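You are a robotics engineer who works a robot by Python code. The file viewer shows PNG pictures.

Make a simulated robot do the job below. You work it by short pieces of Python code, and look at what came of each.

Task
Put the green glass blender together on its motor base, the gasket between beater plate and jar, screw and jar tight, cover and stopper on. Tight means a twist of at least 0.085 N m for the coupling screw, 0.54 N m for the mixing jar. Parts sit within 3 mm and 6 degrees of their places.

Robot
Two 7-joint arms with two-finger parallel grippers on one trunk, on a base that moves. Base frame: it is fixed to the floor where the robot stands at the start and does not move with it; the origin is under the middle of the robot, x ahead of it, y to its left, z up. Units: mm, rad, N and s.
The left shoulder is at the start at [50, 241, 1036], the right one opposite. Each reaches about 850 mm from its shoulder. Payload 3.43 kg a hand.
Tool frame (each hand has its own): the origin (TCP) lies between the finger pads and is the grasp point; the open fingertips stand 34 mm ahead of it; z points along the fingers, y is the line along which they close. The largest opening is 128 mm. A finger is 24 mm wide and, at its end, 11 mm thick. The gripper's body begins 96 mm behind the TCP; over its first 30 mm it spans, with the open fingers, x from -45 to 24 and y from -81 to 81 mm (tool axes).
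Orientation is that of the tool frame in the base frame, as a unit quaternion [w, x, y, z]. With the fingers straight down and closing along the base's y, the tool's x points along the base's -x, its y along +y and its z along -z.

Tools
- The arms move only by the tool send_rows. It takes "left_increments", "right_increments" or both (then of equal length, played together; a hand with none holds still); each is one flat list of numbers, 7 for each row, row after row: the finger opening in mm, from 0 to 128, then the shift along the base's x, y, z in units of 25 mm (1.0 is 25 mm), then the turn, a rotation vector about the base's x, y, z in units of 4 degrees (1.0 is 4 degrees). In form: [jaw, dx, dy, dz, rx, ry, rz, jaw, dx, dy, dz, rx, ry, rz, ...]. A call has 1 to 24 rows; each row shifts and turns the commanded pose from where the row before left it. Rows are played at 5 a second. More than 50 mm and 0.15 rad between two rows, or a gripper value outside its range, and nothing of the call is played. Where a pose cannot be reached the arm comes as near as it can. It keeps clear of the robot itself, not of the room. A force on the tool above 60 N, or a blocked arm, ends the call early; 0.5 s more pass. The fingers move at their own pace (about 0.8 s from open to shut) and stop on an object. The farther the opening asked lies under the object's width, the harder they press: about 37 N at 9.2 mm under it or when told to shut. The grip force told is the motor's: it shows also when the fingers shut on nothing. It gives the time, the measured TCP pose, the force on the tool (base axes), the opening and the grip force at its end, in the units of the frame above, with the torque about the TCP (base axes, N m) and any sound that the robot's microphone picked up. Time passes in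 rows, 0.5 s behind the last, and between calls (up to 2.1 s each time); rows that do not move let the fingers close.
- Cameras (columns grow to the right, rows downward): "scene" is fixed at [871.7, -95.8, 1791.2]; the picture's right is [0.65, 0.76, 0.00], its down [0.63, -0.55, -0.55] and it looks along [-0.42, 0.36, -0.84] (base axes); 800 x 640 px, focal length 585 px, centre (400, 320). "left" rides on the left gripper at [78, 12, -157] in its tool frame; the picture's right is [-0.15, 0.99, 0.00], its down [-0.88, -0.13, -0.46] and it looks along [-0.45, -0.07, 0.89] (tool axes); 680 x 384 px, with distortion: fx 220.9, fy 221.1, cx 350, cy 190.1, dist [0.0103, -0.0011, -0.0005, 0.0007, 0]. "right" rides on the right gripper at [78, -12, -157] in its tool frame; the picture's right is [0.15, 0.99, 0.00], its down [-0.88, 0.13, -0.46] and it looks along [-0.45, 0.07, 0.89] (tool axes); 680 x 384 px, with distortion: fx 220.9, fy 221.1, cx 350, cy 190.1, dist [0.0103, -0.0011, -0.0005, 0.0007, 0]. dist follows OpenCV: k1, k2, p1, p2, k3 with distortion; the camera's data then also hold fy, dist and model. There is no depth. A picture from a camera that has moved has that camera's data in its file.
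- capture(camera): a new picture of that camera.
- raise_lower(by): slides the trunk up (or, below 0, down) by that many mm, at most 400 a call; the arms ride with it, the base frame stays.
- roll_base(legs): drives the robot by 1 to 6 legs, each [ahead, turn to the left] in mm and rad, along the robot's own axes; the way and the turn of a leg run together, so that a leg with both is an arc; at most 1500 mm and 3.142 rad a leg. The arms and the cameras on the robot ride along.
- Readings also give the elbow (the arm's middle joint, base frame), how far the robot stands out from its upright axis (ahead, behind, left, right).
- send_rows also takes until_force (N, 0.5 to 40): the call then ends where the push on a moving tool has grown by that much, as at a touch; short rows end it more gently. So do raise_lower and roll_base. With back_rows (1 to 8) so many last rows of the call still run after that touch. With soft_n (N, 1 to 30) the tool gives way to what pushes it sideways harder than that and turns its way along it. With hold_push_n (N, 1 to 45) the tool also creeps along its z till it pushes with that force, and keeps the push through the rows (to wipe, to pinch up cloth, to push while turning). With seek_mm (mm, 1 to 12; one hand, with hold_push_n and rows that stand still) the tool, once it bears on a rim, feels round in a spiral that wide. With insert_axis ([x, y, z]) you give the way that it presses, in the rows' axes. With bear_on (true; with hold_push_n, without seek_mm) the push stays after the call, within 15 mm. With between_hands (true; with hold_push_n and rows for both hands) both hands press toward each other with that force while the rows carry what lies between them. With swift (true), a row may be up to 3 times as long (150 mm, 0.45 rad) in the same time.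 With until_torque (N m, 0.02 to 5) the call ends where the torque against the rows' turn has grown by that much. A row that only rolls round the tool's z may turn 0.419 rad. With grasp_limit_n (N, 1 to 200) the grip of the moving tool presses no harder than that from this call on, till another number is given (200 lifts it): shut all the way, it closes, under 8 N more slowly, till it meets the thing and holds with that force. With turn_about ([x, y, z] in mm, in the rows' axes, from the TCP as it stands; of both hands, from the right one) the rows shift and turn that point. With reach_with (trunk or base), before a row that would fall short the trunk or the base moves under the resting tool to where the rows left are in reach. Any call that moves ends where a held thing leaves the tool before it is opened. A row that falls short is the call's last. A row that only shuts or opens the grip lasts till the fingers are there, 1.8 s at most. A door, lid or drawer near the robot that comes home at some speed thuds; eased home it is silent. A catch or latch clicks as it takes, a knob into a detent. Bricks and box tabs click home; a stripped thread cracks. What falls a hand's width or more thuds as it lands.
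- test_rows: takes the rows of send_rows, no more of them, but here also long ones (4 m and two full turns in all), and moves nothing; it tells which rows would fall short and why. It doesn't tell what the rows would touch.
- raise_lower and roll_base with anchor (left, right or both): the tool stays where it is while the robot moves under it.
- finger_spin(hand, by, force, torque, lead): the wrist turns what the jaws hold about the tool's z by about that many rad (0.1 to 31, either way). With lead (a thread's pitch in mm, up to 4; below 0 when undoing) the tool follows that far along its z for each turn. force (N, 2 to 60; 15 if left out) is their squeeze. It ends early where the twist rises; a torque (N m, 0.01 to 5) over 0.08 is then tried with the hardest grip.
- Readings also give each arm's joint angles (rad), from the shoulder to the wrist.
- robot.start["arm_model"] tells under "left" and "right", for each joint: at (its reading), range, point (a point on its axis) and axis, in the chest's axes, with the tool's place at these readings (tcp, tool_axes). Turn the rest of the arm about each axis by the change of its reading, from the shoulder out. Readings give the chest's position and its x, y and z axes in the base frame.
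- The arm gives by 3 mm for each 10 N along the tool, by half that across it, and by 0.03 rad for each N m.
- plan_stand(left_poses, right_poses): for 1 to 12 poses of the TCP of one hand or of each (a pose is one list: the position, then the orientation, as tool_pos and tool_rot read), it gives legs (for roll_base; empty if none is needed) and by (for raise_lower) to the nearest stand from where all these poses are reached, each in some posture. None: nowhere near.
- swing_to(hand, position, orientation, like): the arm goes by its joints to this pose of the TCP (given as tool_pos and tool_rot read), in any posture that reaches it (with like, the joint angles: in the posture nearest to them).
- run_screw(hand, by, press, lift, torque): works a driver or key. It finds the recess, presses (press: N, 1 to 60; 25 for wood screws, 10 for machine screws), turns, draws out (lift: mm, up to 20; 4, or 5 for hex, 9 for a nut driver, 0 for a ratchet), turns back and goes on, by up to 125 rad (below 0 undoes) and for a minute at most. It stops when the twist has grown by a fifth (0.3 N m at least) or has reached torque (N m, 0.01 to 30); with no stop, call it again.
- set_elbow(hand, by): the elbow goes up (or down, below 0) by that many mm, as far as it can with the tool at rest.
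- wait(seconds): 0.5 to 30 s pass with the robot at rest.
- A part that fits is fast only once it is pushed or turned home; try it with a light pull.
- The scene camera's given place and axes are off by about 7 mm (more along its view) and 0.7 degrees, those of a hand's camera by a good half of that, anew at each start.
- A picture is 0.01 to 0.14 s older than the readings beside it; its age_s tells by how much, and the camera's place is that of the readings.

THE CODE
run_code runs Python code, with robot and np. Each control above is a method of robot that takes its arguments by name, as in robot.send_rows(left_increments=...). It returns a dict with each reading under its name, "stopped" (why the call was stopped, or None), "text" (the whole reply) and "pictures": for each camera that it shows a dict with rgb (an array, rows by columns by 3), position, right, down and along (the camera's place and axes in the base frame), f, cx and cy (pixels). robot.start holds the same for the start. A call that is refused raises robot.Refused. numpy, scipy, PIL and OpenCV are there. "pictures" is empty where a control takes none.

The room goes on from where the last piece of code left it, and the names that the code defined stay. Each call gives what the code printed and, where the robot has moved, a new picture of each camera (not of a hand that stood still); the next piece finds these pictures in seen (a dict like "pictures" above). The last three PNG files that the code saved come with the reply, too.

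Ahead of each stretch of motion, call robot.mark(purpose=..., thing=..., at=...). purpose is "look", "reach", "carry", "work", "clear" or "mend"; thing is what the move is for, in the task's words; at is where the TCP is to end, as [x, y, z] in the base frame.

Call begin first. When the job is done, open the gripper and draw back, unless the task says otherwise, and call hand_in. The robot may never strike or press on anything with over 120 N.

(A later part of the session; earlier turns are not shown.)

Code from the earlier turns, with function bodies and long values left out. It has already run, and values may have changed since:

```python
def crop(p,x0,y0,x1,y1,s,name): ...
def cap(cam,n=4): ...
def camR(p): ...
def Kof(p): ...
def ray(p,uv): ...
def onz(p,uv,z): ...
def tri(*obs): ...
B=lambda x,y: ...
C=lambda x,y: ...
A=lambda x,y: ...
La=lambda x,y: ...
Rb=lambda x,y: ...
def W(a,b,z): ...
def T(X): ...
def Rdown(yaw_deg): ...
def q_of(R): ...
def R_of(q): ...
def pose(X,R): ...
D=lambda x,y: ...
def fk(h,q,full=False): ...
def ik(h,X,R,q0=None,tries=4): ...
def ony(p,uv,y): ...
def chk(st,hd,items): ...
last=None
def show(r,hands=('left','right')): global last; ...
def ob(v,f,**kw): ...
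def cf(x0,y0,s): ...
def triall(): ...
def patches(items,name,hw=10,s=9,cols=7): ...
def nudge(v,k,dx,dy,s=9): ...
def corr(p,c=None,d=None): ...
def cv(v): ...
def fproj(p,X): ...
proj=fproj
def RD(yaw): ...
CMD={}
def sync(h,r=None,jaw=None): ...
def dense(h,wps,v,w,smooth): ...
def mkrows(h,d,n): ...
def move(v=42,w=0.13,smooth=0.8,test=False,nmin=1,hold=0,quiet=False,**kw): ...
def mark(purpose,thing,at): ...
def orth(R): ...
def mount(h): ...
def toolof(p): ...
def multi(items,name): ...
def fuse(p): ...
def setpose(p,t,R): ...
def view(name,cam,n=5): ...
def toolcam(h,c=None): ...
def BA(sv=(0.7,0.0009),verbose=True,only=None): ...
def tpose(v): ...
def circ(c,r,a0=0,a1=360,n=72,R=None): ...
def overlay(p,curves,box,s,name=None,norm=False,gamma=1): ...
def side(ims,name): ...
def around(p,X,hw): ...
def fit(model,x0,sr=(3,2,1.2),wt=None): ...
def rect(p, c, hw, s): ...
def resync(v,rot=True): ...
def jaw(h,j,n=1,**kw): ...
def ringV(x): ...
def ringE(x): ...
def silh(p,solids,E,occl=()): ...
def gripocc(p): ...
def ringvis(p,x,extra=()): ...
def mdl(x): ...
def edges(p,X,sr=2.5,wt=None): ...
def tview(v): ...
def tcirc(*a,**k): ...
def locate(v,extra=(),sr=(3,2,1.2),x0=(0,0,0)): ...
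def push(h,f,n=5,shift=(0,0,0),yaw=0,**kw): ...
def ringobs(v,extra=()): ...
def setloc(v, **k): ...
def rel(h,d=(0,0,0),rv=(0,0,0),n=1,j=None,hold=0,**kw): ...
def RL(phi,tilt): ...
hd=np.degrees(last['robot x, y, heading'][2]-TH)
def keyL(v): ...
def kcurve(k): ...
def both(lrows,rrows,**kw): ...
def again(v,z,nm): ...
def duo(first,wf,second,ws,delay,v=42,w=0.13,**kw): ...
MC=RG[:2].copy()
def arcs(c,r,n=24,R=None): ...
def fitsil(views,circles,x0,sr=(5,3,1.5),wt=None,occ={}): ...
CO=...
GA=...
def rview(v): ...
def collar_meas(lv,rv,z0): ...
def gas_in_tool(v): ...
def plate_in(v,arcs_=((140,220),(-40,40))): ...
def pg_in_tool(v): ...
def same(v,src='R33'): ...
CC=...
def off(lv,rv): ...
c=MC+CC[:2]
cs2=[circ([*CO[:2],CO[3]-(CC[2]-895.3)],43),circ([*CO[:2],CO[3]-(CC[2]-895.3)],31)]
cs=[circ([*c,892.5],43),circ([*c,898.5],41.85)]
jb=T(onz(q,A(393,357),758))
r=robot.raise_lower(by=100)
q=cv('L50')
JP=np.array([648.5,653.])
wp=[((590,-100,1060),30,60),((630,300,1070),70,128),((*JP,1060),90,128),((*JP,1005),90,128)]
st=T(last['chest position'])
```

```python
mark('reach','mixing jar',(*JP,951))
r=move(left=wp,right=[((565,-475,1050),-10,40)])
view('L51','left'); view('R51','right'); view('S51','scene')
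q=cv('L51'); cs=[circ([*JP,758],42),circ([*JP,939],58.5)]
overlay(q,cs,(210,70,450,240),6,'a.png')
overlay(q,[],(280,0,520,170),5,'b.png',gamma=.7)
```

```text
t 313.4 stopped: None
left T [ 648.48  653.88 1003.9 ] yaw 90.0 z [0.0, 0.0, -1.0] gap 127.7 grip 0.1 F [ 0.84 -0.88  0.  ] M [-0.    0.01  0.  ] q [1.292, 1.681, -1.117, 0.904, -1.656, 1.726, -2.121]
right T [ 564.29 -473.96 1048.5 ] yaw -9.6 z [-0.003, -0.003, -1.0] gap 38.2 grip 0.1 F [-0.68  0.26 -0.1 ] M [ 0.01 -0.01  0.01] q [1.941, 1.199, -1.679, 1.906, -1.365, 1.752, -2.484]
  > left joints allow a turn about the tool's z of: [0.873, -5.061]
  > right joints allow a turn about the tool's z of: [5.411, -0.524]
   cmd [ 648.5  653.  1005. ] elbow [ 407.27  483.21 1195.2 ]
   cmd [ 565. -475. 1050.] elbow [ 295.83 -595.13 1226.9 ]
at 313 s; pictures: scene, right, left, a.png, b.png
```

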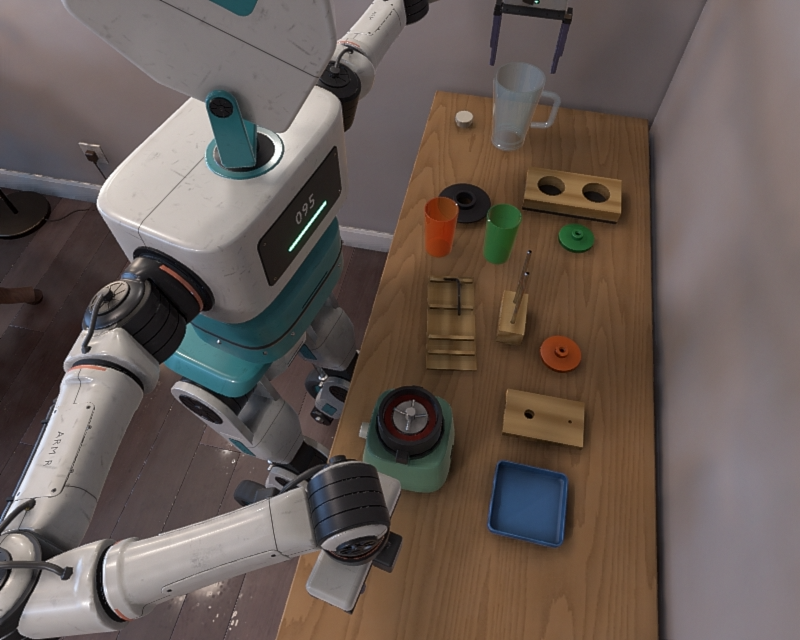

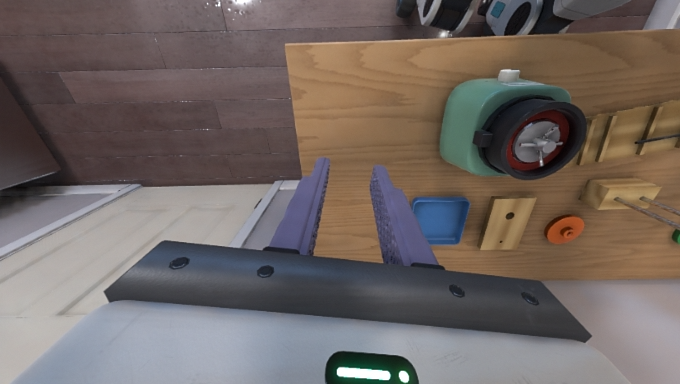

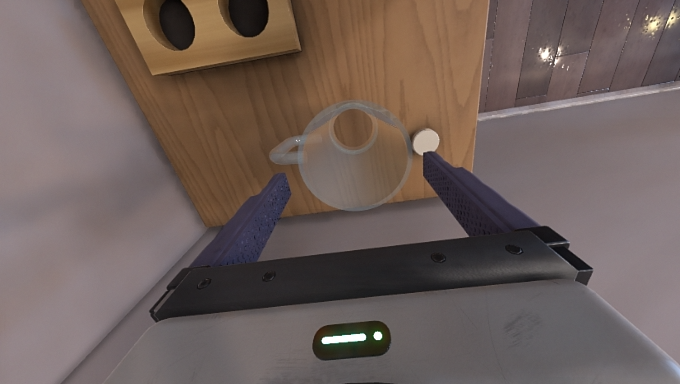

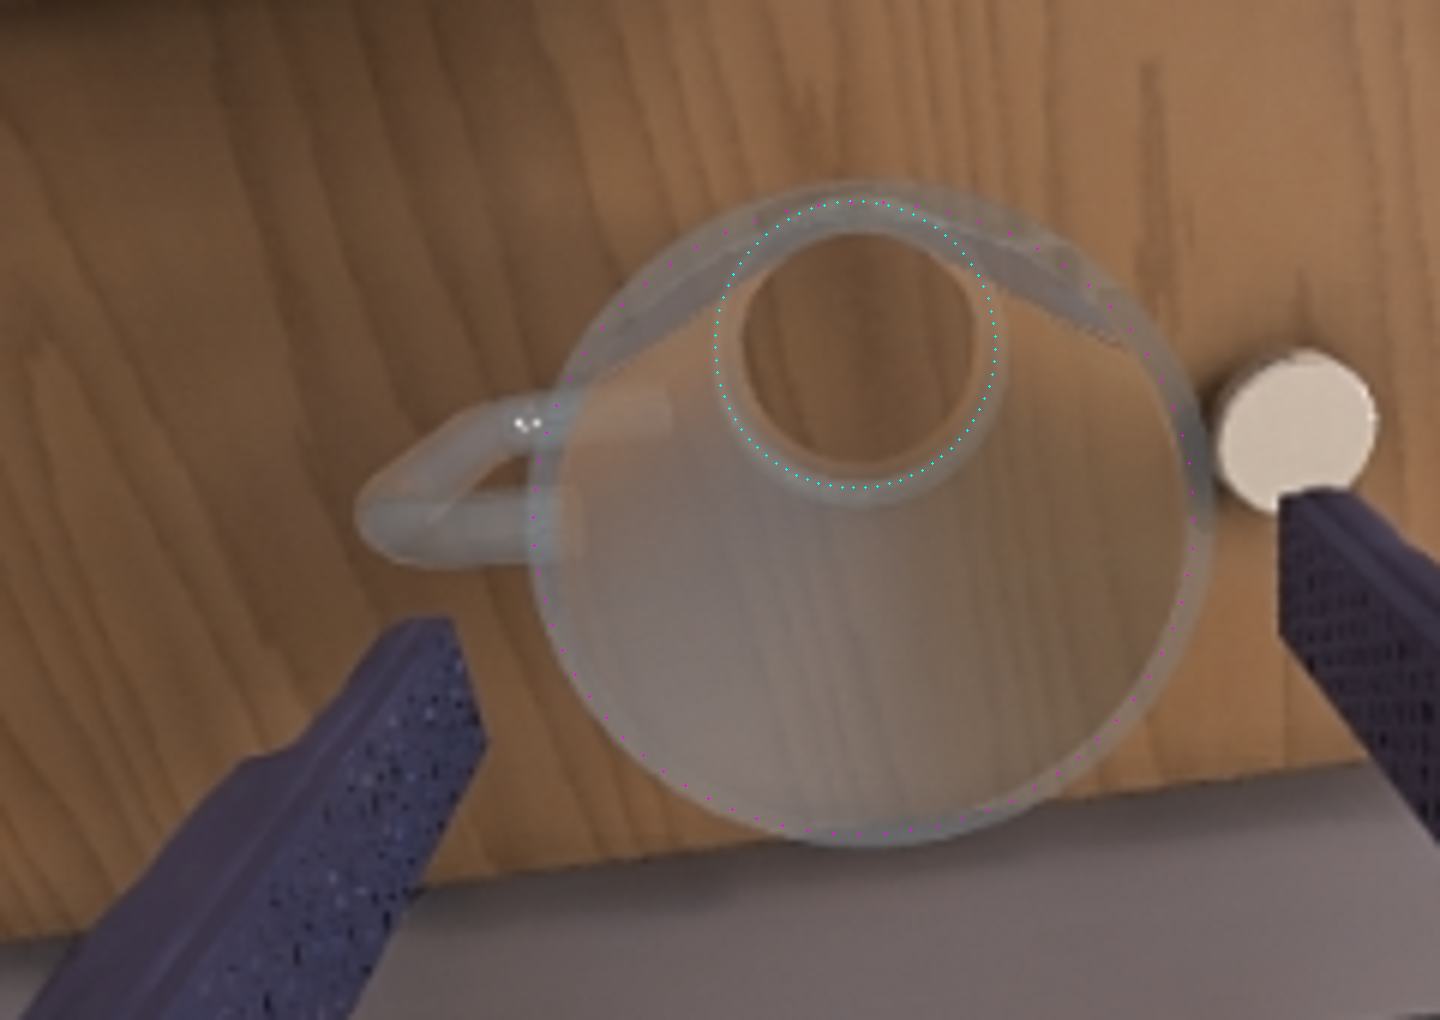

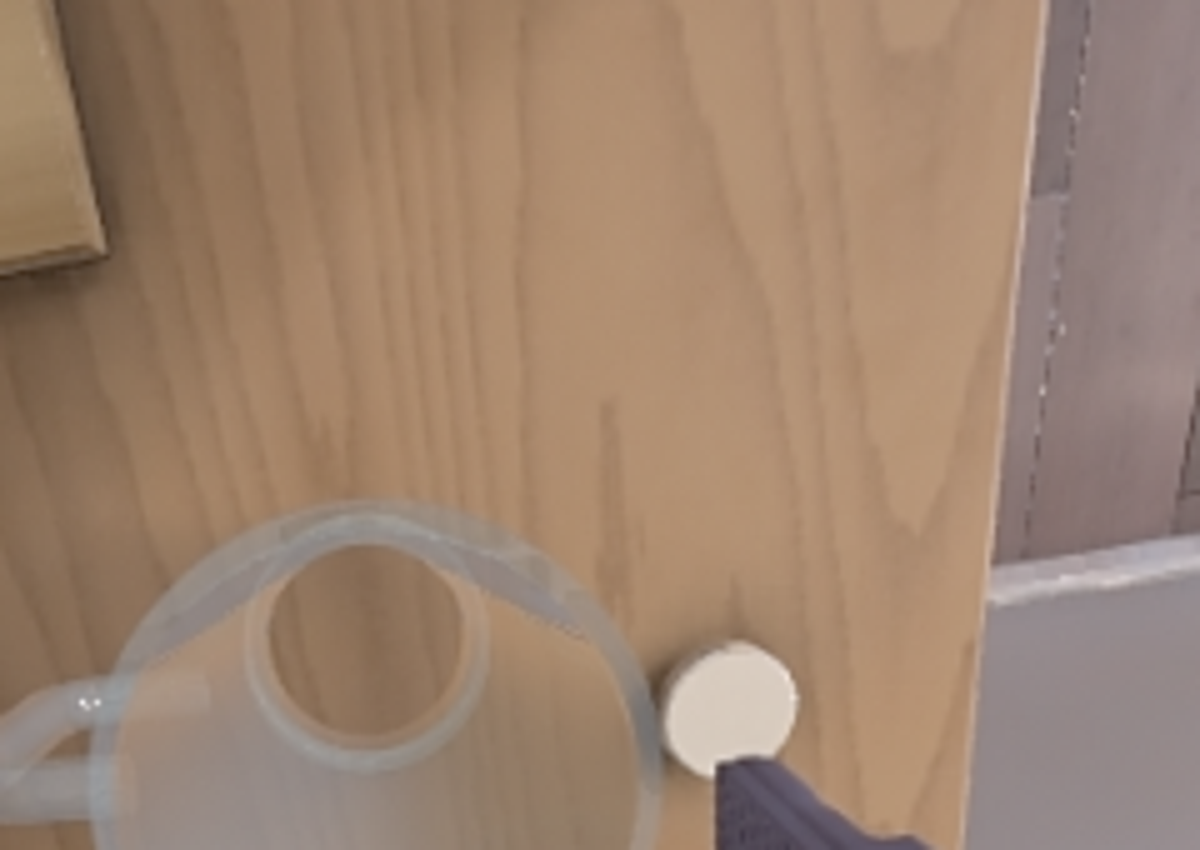

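```python
def boost(q,k=3):
    q=dict(q); q['rgb']=q['rgb']*k; return q
q=boost(cv('L51')); qs=boost(cv('S51'))
JR,e=fit(lambda x:[(q,circ(x[:3],x[3],-15,195,70)),(qs,circ([x[0]+x[5],x[1],x[2]],x[3],0,170,30)),(q,circ([x[0],x[1],758],x[4],10,170,30))],[647,653,940,60.3,33,0],(2,1.2,1)); print(JR,e)
x,e=fit(lambda x:[(q,circ([x[0],x[1],JR[2]],x[2],-15,195,70)),(q,circ([x[0],x[1],JR[2]],x[2],195,345,50)),(q,circ([x[0],x[1],JR[2]],x[3],0,180,50))],[*JR[:2],JR[3],56],(1.5,1)); print(x,e)
J6=cf(210,70,6); Sb=cf(480,55,10)
print('handle',tri((q,J6(392,522)),(qs,Sb(770,435)))); hx=T(tri((q,J6(392,522)),(qs,Sb(770,435)))[0]); print(hx,np.degrees(np.arctan2(hx[1]-JR[1],hx[0]-JR[0])))
o,v=ray(qs,Sb(630,355)); o=T(o); v=T(v); print('handle top',o+v*(JR[1]-8-o[1])/v[1])
SP,e=fit(lambda x:[(q,circ(x[:3],x[3],130,420,50)),(qs,circ(x[:3],x[3],0,360,50))],[*T(tri((q,J6(1297,433)),(qs,A(217,266)))[0]),20],(2,1.2,1)); print('stopper',SP,e)
print(T(tpose('L51')[0]))
cs=[circ(JR[:3],JR[3]),circ([*JR[:2],758],JR[4]),circ(SP[:3],SP[3])]
side([overlay(cv('L51'),cs,(260,90,450,220),4.5),overlay(cv('S51'),cs,(450,55,570,160),5.5)],'a.png')
```

```text
[647.29 652.53 941.24  60.52  34.47   0.48] 0.09514545259236853
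[647.22 652.34  60.64  55.52] 0.1006921811521588
handle (array([203.51, 961.58, 906.02]), array([0.2, 0.2]))
[742.92 643.53 906.02] -5.375143094966926
handle top [706.62 644.53 921.32]
stopper [524.67 691.73 781.42  22.59] 0.09849560326277082
[ 648.56  654.05 1004.71]
at 313 s; pictures: a.png
```

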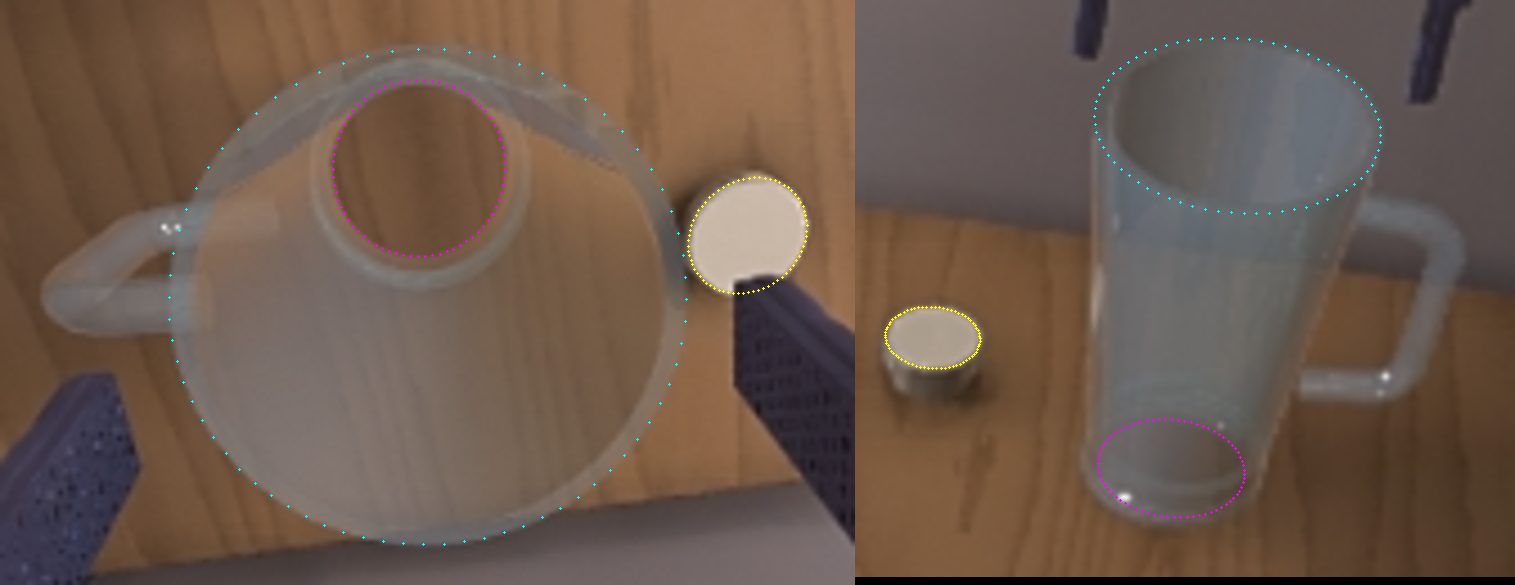

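```python
resync('L51')
mark('reach','mixing jar',(*JR[:2],933))
r=move(left=[((*JR[:2],982),111,128)],v=8)
view('L52','left'); q=boost(cv('L52'))
x,e=fit(lambda x:[(q,circ(x[:3],JR[3],5,215,70)),(q,circ(x[:3],JR[3],240,340,30))],JR[:3],(3,1.5,1)); t=T(tpose('L52')[0]); print(x,e,t)
resync('L52')
if np.linalg.norm(x[:2]-t[:2])<3:
    r=move(left=[((*x[:2],978),111),((*x[:2],933),111)],v=5,smooth=0,until_force=4)
    if not r['stopped']:
        r=jaw('left',0,grasp_limit_n=200)
view('L53','left')
def jar_in_tool(v):
    q=boost(tview(v))
    a,e=fit(lambda x:[(q,tcirc(x[:3],JR[3],115,245,40)),(q,tcirc(x[:3],JR[3],-60,60,40))],[0,0,-8],(3,1.5,1))
    b,e2=fit(lambda x:[(q,tcirc([x[0],x[1],a[2]+183.2],JR[4],95,265,40))],[0,0],(3,1.5,1)); print(v,'rim',a,e,'foot',b,e2)
    return a,b
a,b=jar_in_tool('L53')
overlay(tview('L53'),[tcirc(a,JR[3]),tcirc([*b,a[2]+183.2],JR[4])],(220,90,470,270),5.5,'a.png')
```

```text
resync [ 0.06  1.05 -0.29] [ 0.53 -1.56 -0.26]
t 314.9 stopped: None
left T [649.12 652.39 982.4 ] yaw 110.8 z [-0.002, -0.001, -1.0] gap 127.7 grip 0.1 F [ 0.5 -0.   0.2] M [0.03 0.02 0.  ] q [1.246, 1.703, -1.189, 0.937, -1.574, 1.646, -1.738]
  > left joints allow a turn about the tool's z of: [1.222, -4.712]
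   cmd [647.29 652.53 982.  ] elbow [ 400.09  479.87 1196.7 ]
[648.09 650.98 941.75] 0.10834314028934415 [647.89 652.18 983.1 ]
resync [ 0.6  -0.35  1.1 ] [ 0.18  2.84 -3.08]
t 317.7 stopped: None
left T [648.15 651.12 932.1 ] yaw 111.1 z [0.006, 0.002, -1.0] gap 127.7 grip 0.2 F [-0.08  0.06 -0.7 ] M [ 0.06 -0.01 -0.01] q [1.18, 1.714, -1.346, 0.962, -1.433, 1.464, -1.728]
  > left joints allow a turn about the tool's z of: [1.222, -4.712]
   cmd [648.09 650.98 933.  ] elbow [ 395.43  483.65 1195.  ]
t 319.0 stopped: None
left T [648.85 651.22 932.1 ] yaw 111.1 z [0.006, 0.002, -1.0] gap 119.7 grip 36.9 F [ 0.94  0.92 -0.5 ] M [-0.07  0.22 -0.02] q [1.178, 1.71, -1.344, 0.958, -1.433, 1.466, -1.73]
  > left joints allow a turn about the tool's z of: [1.222, -4.712]
L53 rim [-1.07  0.05 -9.48] 0.05287630745826956 foot [-0.81  0.69] 0.09971262463179491
at 319 s; pictures: scene, left, a.png
```

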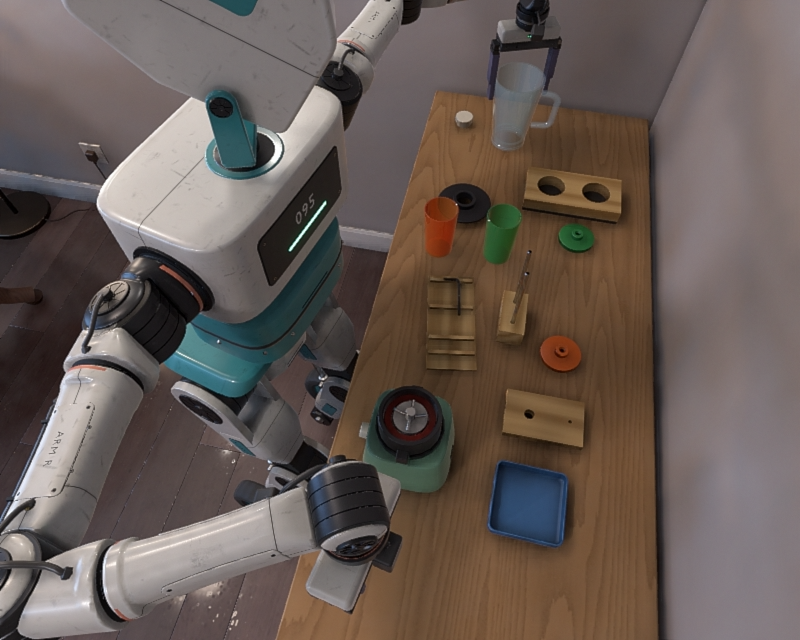

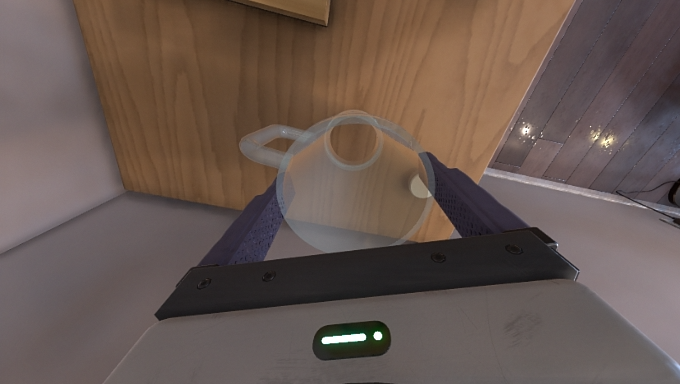

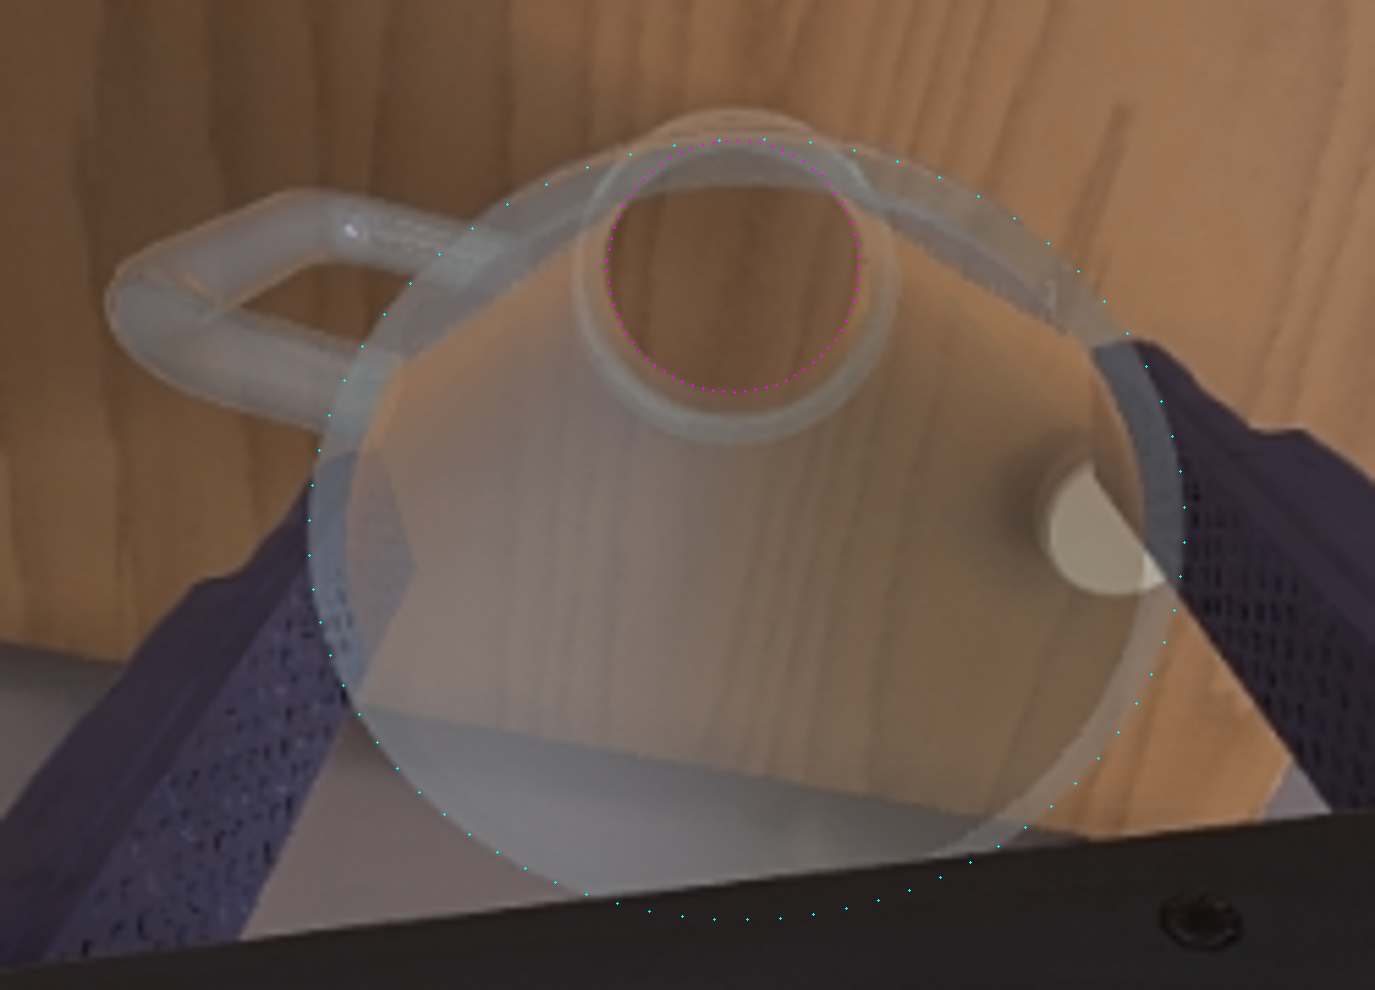

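```python
setloc('R51',extra=[proj(cv('R51'),np.r_[circ([*MC,876],53),circ([*MC,914],53)]),proj(cv('R51'),np.r_[circ([MC[0],MC[1]-58,865],12),circ([MC[0],MC[1]-58,890],12)])])
mark('carry','mixing jar',(*c,1085))
p0=T(CMD['left']['p'])
wp=[(p0+[0,-3,60],112),((625,470,1110),140),((600,150,1128),190),((578,-190,1128),243),((*c,1112),248)]
tr=move(left=wp+[((*c,1070),248)],test=True)
if 'every row' in tr['text']:
    r=move(left=wp,v=36,smooth=0.9)
    view('L54','left'); view('R54','right'); view('S54','scene'); same('R54','R51')
    a,b=jar_in_tool('L54')
    side([overlay(tview('L54'),[tcirc(a,JR[3]),tcirc([*b,a[2]+183.2],JR[4])],(295,85,410,195),6.5,gamma=.7),overlay(cv('R54'),[],(470,85,620,195),5,gamma=.7)],'a.png')
```

```text
locate R51 [ 564.48 -475.22 1050.48] shift [ 0.09  1.71 -1.41] res 0.10 10 cmd [ 565. -475. 1050.]
left hand would fall short: row 18, 19, 20, 21, 22, 23 (row 18: joint 2 at its end (1 is at the shoulder); short by 20.0 mm and 0.052 rad; another posture of the arm reaches the last pose; with reach_with the robot looks for a place from which the rows are in reach)
at 319 s; pictures: scene
```

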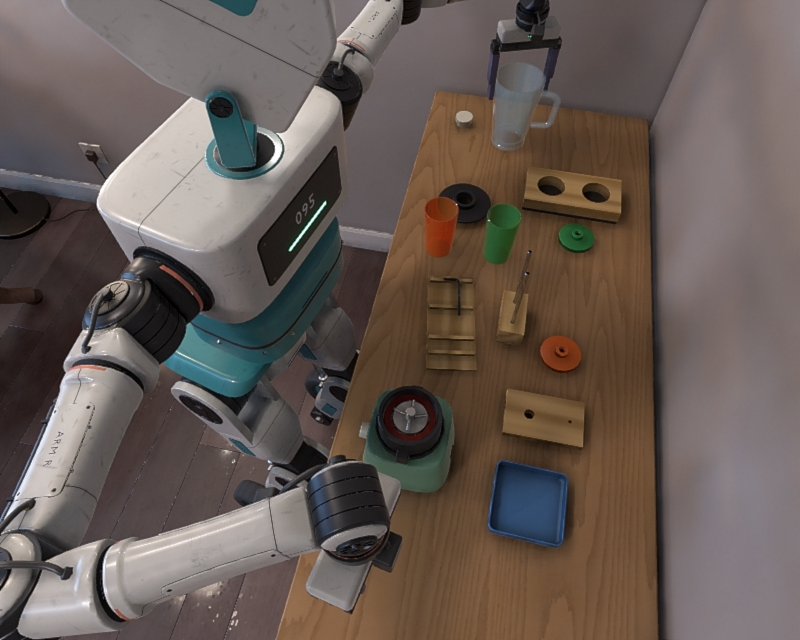

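```python
cands={}
for nm,(am,zm,y) in dict(a=(600,1090,248),b=(630,1090,248),c=(630,1090,235),d=(600,1128,220),e=(630,1090,210)).items():
    cands[nm]=[(p0+[0,-3,60],112),((630,470,1085),140),((am,150,zm),185),((585,-110,1118),y-15),((575,-200,1120),y-2),((*c,1112),y)]
    print(nm,end=' '); move(left=cands[nm]+[((*c,1070),y)],test=True)
```

```text
a every row is in reach
b every row is in reach
c every row is in reach
d left hand would fall short: row 18, 19, 20, 21, 22, 23 (row 18: joint 2 at its end (1 is at the shoulder); short by 20.0 mm and 0.017 rad; another posture of the arm reaches the last pose; with reach_with the robot looks for a place from which the rows are in reach)
e every row is in reach
at 319 s; pictures: scene
```

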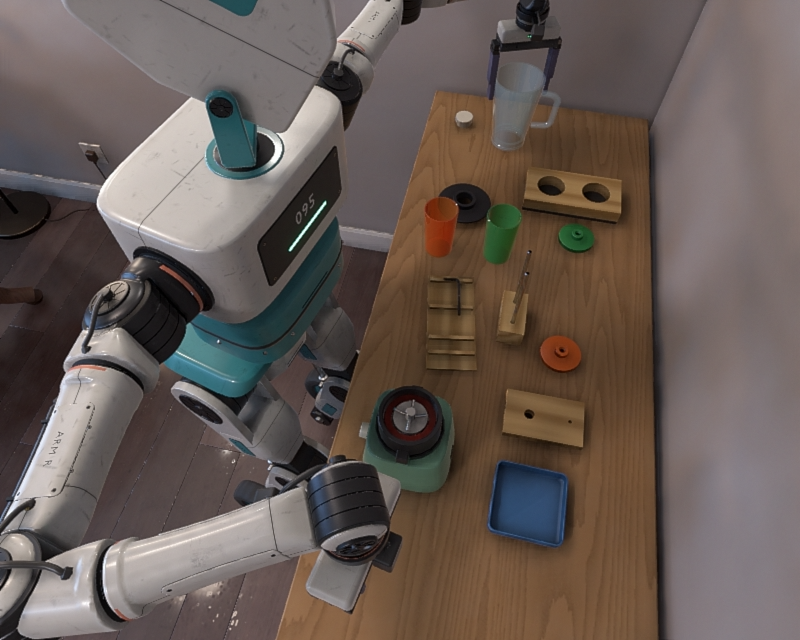

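```python
wp=[(p0+[0,-3,60],112),((630,470,1088),140),((620,150,1090),185),((585,-110,1120),231),((575,-200,1121),244),((*c,1113),246)]
d=dense('left',wp,36,.13,.9); n=int(np.ceil(d['s'][-1]+2.5)); rows,sts=mkrows('left',d,n); print(n)
fl=lambda rows:[float(x) for row in rows for x in row]
k=n-18
r=robot.send_rows(left_increments=fl(rows[:k])); show(r,('left',)); CMD['left']=dict(sts[k-1])
tr=robot.test_rows(left_increments=fl(rows[k:]+[[0,0,0,-1.6,0,0,0]])); print(tr['text'])
if 'every row' in tr['text'] and not r['stopped']:
    r=robot.send_rows(left_increments=fl(rows[k:])); show(r,('left',)); CMD['left']=dict(sts[-1])
    view('L54','left'); view('R54','right'); view('S54','scene'); same('R54','R51')
    a,b=jar_in_tool('L54')
    side([overlay(tview('L54'),[tcirc(a,JR[3]),tcirc([*b,a[2]+183.2],JR[4])],(295,85,410,195),6.5,gamma=.7),overlay(cv('R54'),[],(470,85,620,195),5,gamma=.7)],'a.png')
```

```text
30
t 321.9 stopped: None
left T [ 626.21  357.22 1088.7 ] yaw 155.8 z [-0.001, -0.002, -1.0] gap 119.7 grip 36.9 F [ -1.12  -0.15 -10.3 ] M [-0.08  0.09 -0.01] q [0.794, 1.939, -0.501, 2.012, -1.194, 1.747, 0.056]
  > left joints allow a turn about the tool's z of: [3.142, -3.316]
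every row is in reach
t 327.4 stopped: None
left T [ 573.85 -220.75 1110.8 ] yaw -113.9 z [-0.003, 0.003, -1.0] gap 119.7 grip 37.1 F [ -0.12   0.34 -10.2 ] M [-0.08 -0.07 -0.02] q [2.019, -0.065, -1.524, 1.433, -1.124, 1.646, 2.904]
  > left joints allow a turn about the tool's z of: [5.934, -0.524]
L54 rim [-0.43 -0.19 -3.49] 0.11829150701928193 foot [-2.77  0.8 ] 0.10341360561271343
at 327 s; pictures: scene, left, a.png
```

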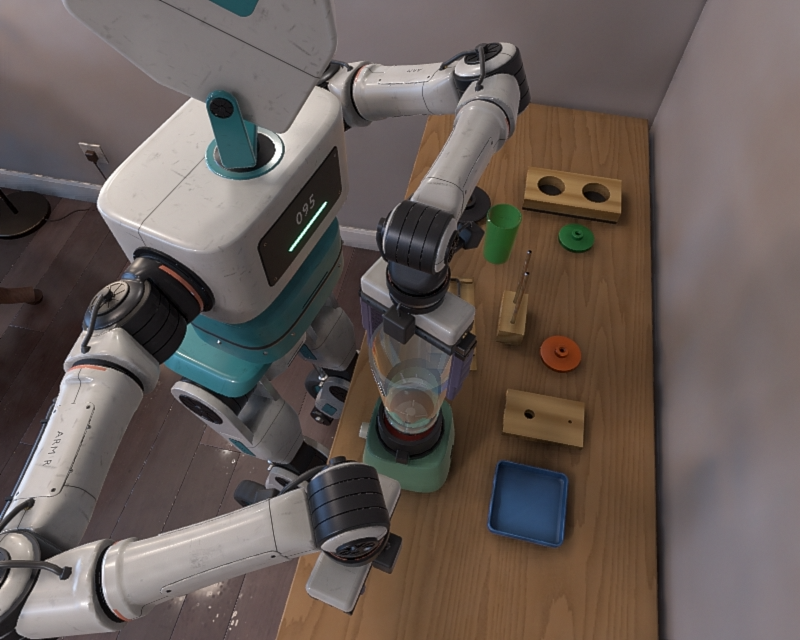

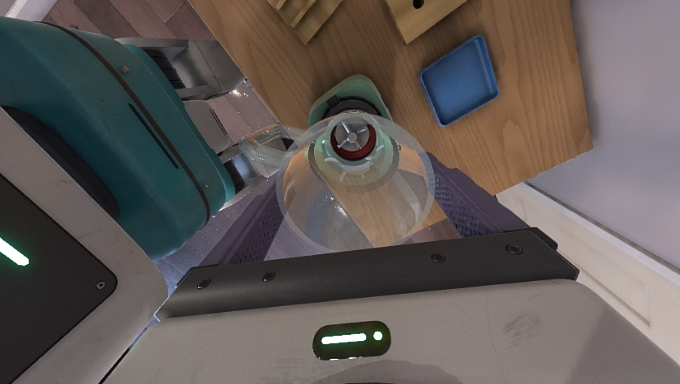

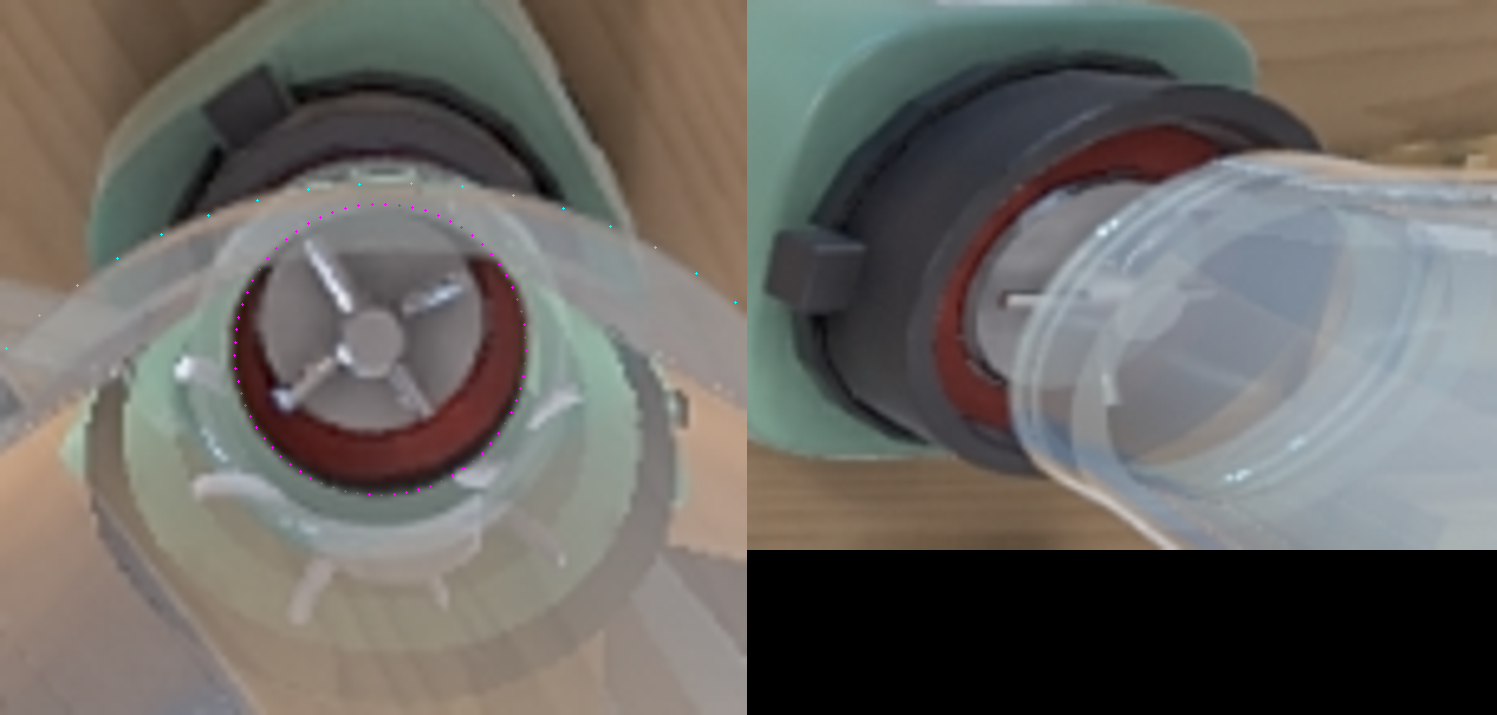

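```python
def jar_in_tool(v,a0=(-1,0,-9.4),b0=(-1,.7)):
    q=boost(tview(v))
    a,e=fit(lambda x:[(q,tcirc(x[:3],JR[3],100,260,60)),(q,tcirc(x[:3],JR[3],20,70,20)),(q,tcirc(x[:3],JR[3],-50,-20,14))],a0,(1.2,1))
    b,e2=fit(lambda x:[(q,tcirc([x[0],x[1],a[2]+183.2],x[2],70,290,50))],[*b0,JR[4]],(2,1.2,1)); print(v,'rim',a,e,'foot',b,e2)
    return a,b
def jar_off(v):
    a,b=jar_in_tool(v); q=cv(v); tp,tR=tpose(v)
    h,e=fit(lambda x:[(q,circ([x[0],x[1],903.5],x[2],160,340,40))],[*c,28],(3,1.5,1))
    h2,e2=fit(lambda x:[(q,circ([x[0],x[1],924.8],7.3,0,360,30))],h[:2],(1.5,1))
    foot=T(tp+tR@np.array([b[0],b[1],a[2]+183.2])); rim=T(tp+tR@a); print('boss',h,e,'hub',h2,e2,'foot',foot,'rim',rim,'tool',T(tp))
    return a,b,h,foot,rim
jar_in_tool('L53'); a,b,h,foot,rim=jar_off('L54')
cs=[circ(foot,JR[4]),circ(foot,42),circ([*h[:2],903.5],h[2]),circ([*h[:2],924.8],7.5,n=16),circ(rim,JR[3],n=150)]
cs2=[circ(foot,42),circ([*c,CC[2]],CC[3])]
side([overlay(cv('L54'),cs,(270,85,445,255),4.3,gamma=.7),overlay(cv('R54'),cs2,(470,85,620,195),5,gamma=.7)],'a.png')
```

```text
L53 rim [-1.05  0.03 -9.45] 0.09372818379859126 foot [-0.13  0.7  34.94] 0.1038021674053882
L54 rim [-0.94 -0.04 -9.4 ] 0.08011945523842975 foot [-0.31  0.83 34.68] 0.08583495469412472
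boss [ 571.15 -221.56   28.05] 0.08295084576603741 hub [ 571.66 -221.06] 0.08053219819001936 foot [ 573.14 -221.66  938.01] rim [ 572.86 -222.34 1121.21] tool [ 573.24 -221.48 1111.81]
at 327 s; pictures: a.png
```

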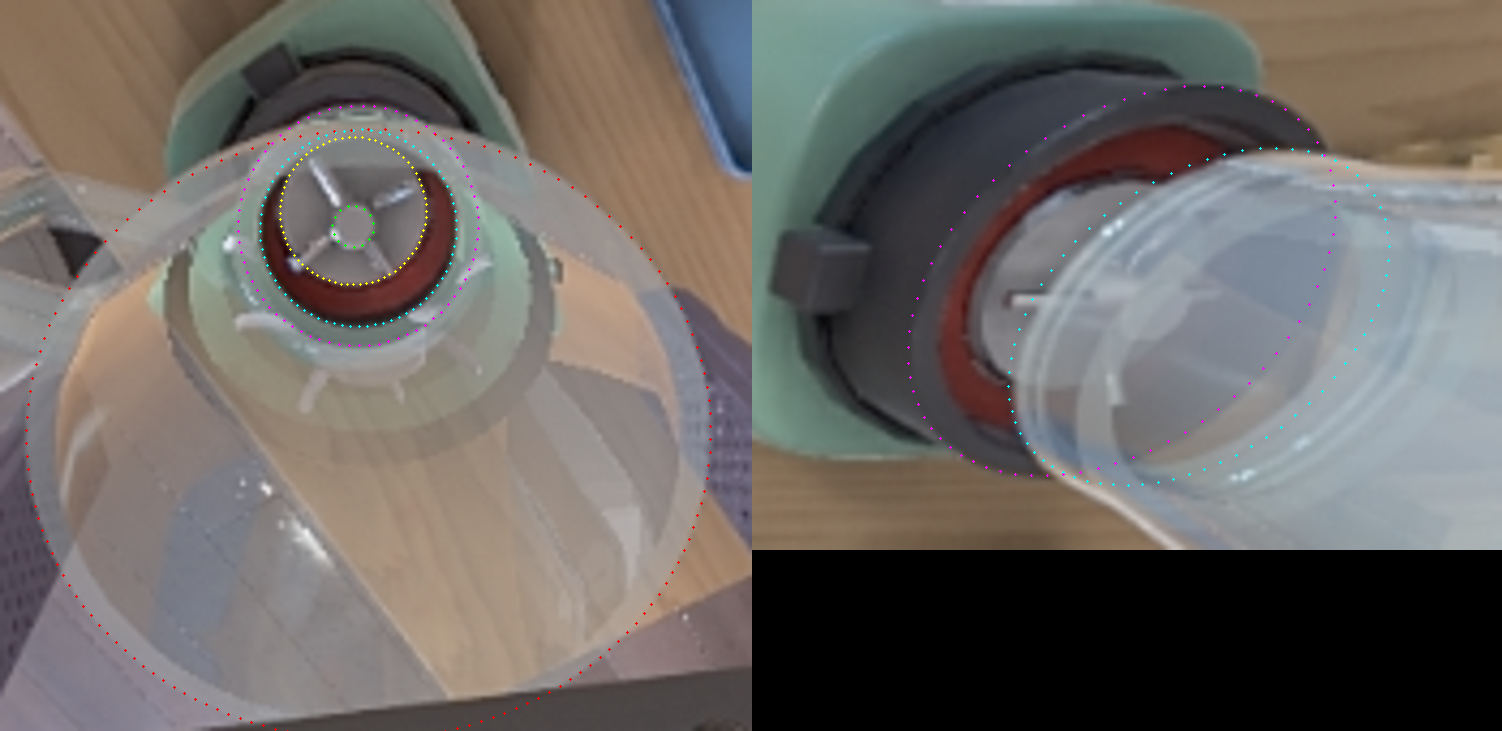

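```python
resync('L54'); p0=T(CMD['left']['p'])
r=move(left=[(p0+[-1.6,0.3,-8],None),(p0+[-1.6,0.3,-20],None)],v=6,smooth=0,quiet=True)
view('L55','left'); a,b,h,foot,rim=jar_off('L55')
dxy=np.clip(h[:2]+[0.2,0.2]-foot[:2],-1.5,1.5); p0=T(CMD['left']['p']); print(dxy)
r=move(left=[(p0+[*dxy*0.8,-2],None),(p0+[*dxy*0.8,-24],None)],v=1.8,smooth=0,until_force=6)
view('L56','left'); view('R56','right'); same('R56','R51'); a,b,h,foot,rim=jar_off('L56')
side([overlay(cv('L56'),[circ(foot,JR[4]),circ([*h[:2],903.5],h[2])],(295,85,410,195),6.5,gamma=.7),overlay(cv('R56'),[circ(foot,42)],(470,85,620,195),5,gamma=.7)],'a.png')
```

```text
resync [ 1.14 -0.21 -1.19] [2.55 4.16 1.96]
t 329.0 stopped: None
  > left joints allow a turn about the tool's z of: [5.934, -0.524]
L55 rim [-0.9  -0.04 -9.45] 0.07063723018517401 foot [-0.35  0.85 34.65] 0.09699183656596815
boss [ 570.47 -221.27   27.91] 0.02427493786313984 hub [ 571.21 -220.84] 0.23403612826769282 foot [ 569.08 -220.87  918.88] rim [ 568.82 -221.27 1102.08] tool [ 569.18 -220.45 1092.63]
[ 1.5 -0.2]
t 331.8 stopped: stopped in row 12 (left hand): the force on the tool changed by as much as was asked; the commanded pose now lies on the row's line, as far along as the tool got
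left T [ 571.   -221.35 1080.1 ] yaw -114.1 z [-0.005, 0.003, -1.0] gap 119.7 grip 37.1 F [-0.22  0.04 -8.7 ] M [-0.08 -0.01 -0.01] q [1.977, -0.061, -1.566, 1.484, -1.161, 1.588, 2.927]
  > left joints allow a turn about the tool's z of: [5.934, -0.524]
  > stopped in row 12 (left hand): the force on the tool changed by as much as was asked; the commanded pose now lies on the row's line, as far along as the tool got
   cmd [ 571.   -221.35 1080.1 ] elbow [ 617.67   74.88 1303.9 ]
L56 rim [-0.95 -0.03 -9.49] 0.0920054477642388 foot [-0.41  0.83 34.69] 0.09237193979486903
boss [ 570.96 -221.17   27.88] 0.08365551545691913 hub [ 572.11 -221.06] 0.13205871826695292 foot [ 570.69 -221.82  907.77] rim [ 570.47 -222.63 1090.97] tool [ 570.84 -221.74 1081.48]
at 332 s; pictures: scene, left, a.png
```

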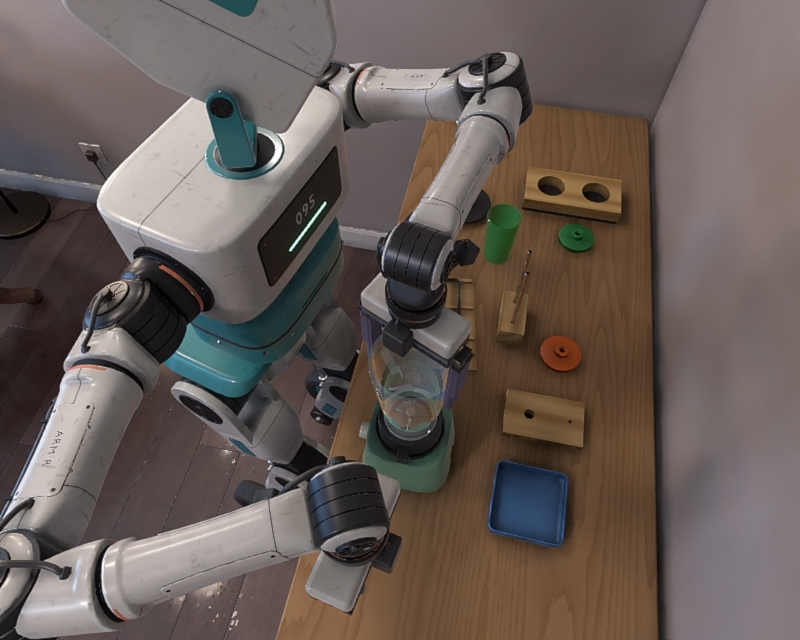

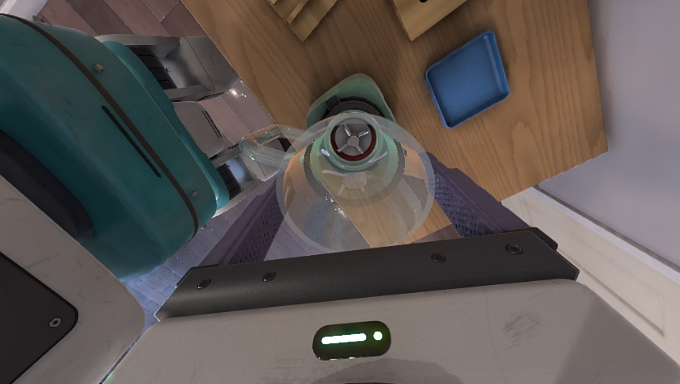

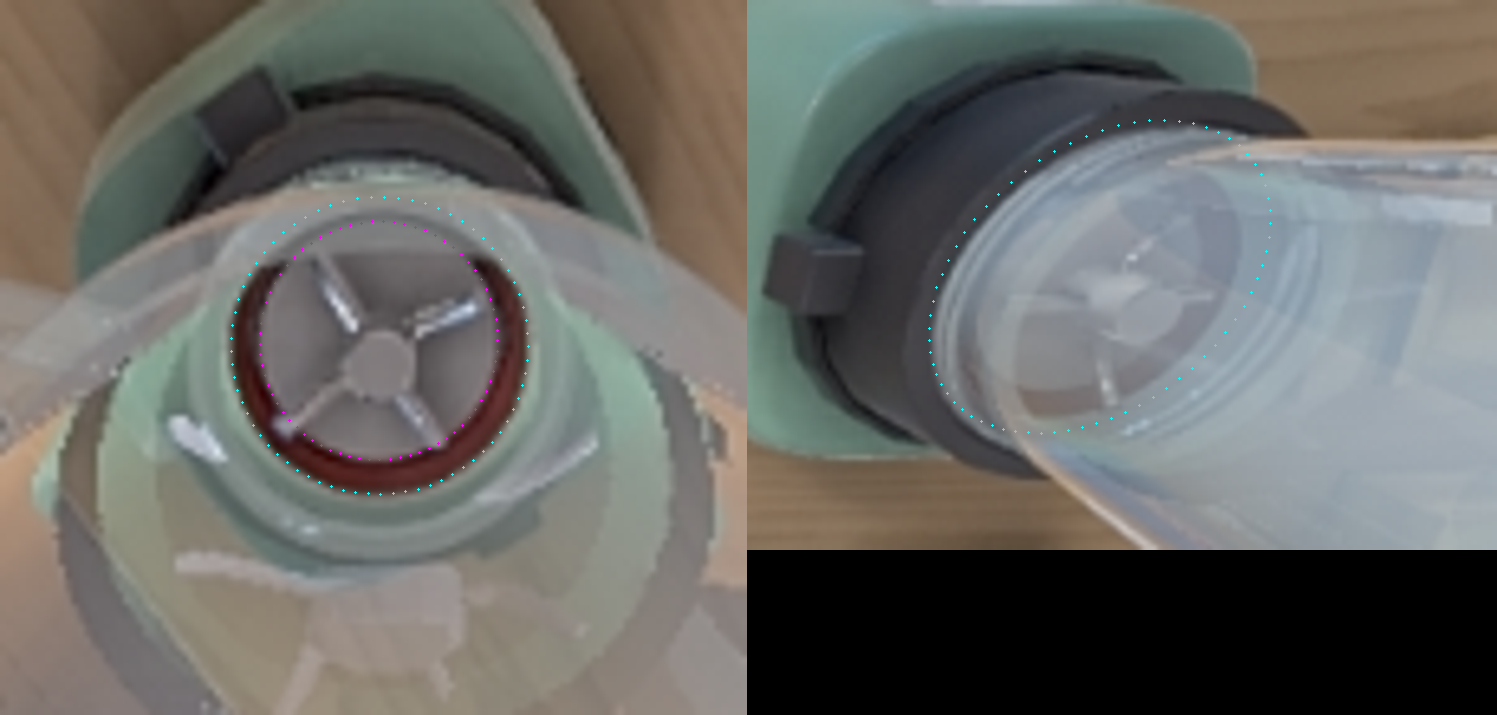

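```python
mark('work','mixing jar',(*c,1073))
r=push('left',5,n=24,yaw=-160,until_torque=0.35)
view('L57','left'); view('R57','right'); same('R57','R51'); a,b,h,foot,rim=jar_off('L57')
side([overlay(cv('L57'),[circ(foot,JR[4]),circ([*h[:2],903.5],h[2])],(295,85,410,195),6.5,gamma=.7),overlay(cv('R57'),[circ(foot,42)],(470,85,620,195),5,gamma=.7)],'a.png')
```

```text
t 337.1 stopped: None
left T [ 572.68 -221.62 1077.5 ] yaw 86.0 z [0.005, -0.002, -1.0] gap 119.7 grip 37.4 F [-1.32 -0.75 -2.2 ] M [0.03 0.06 0.04] q [1.787, -0.077, -1.368, 1.497, -1.37, 1.768, 0.202]
  > left joints allow a turn about the tool's z of: [3.142, -3.316]
L57 rim [-0.91  0.01 -9.53] 0.023953241843262814 foot [-0.17  0.8  34.69] 0.0926912829347717
boss [ 572.66 -220.22   27.99] 0.05596672952791053 hub [ 573.04 -220.9 ] 0.2094081479690343 foot [ 572.13 -221.2   904.74] rim [ 572.05 -220.16 1087.94] tool [ 572.04 -221.09 1078.42]
at 337 s; pictures: scene, left, a.png
```

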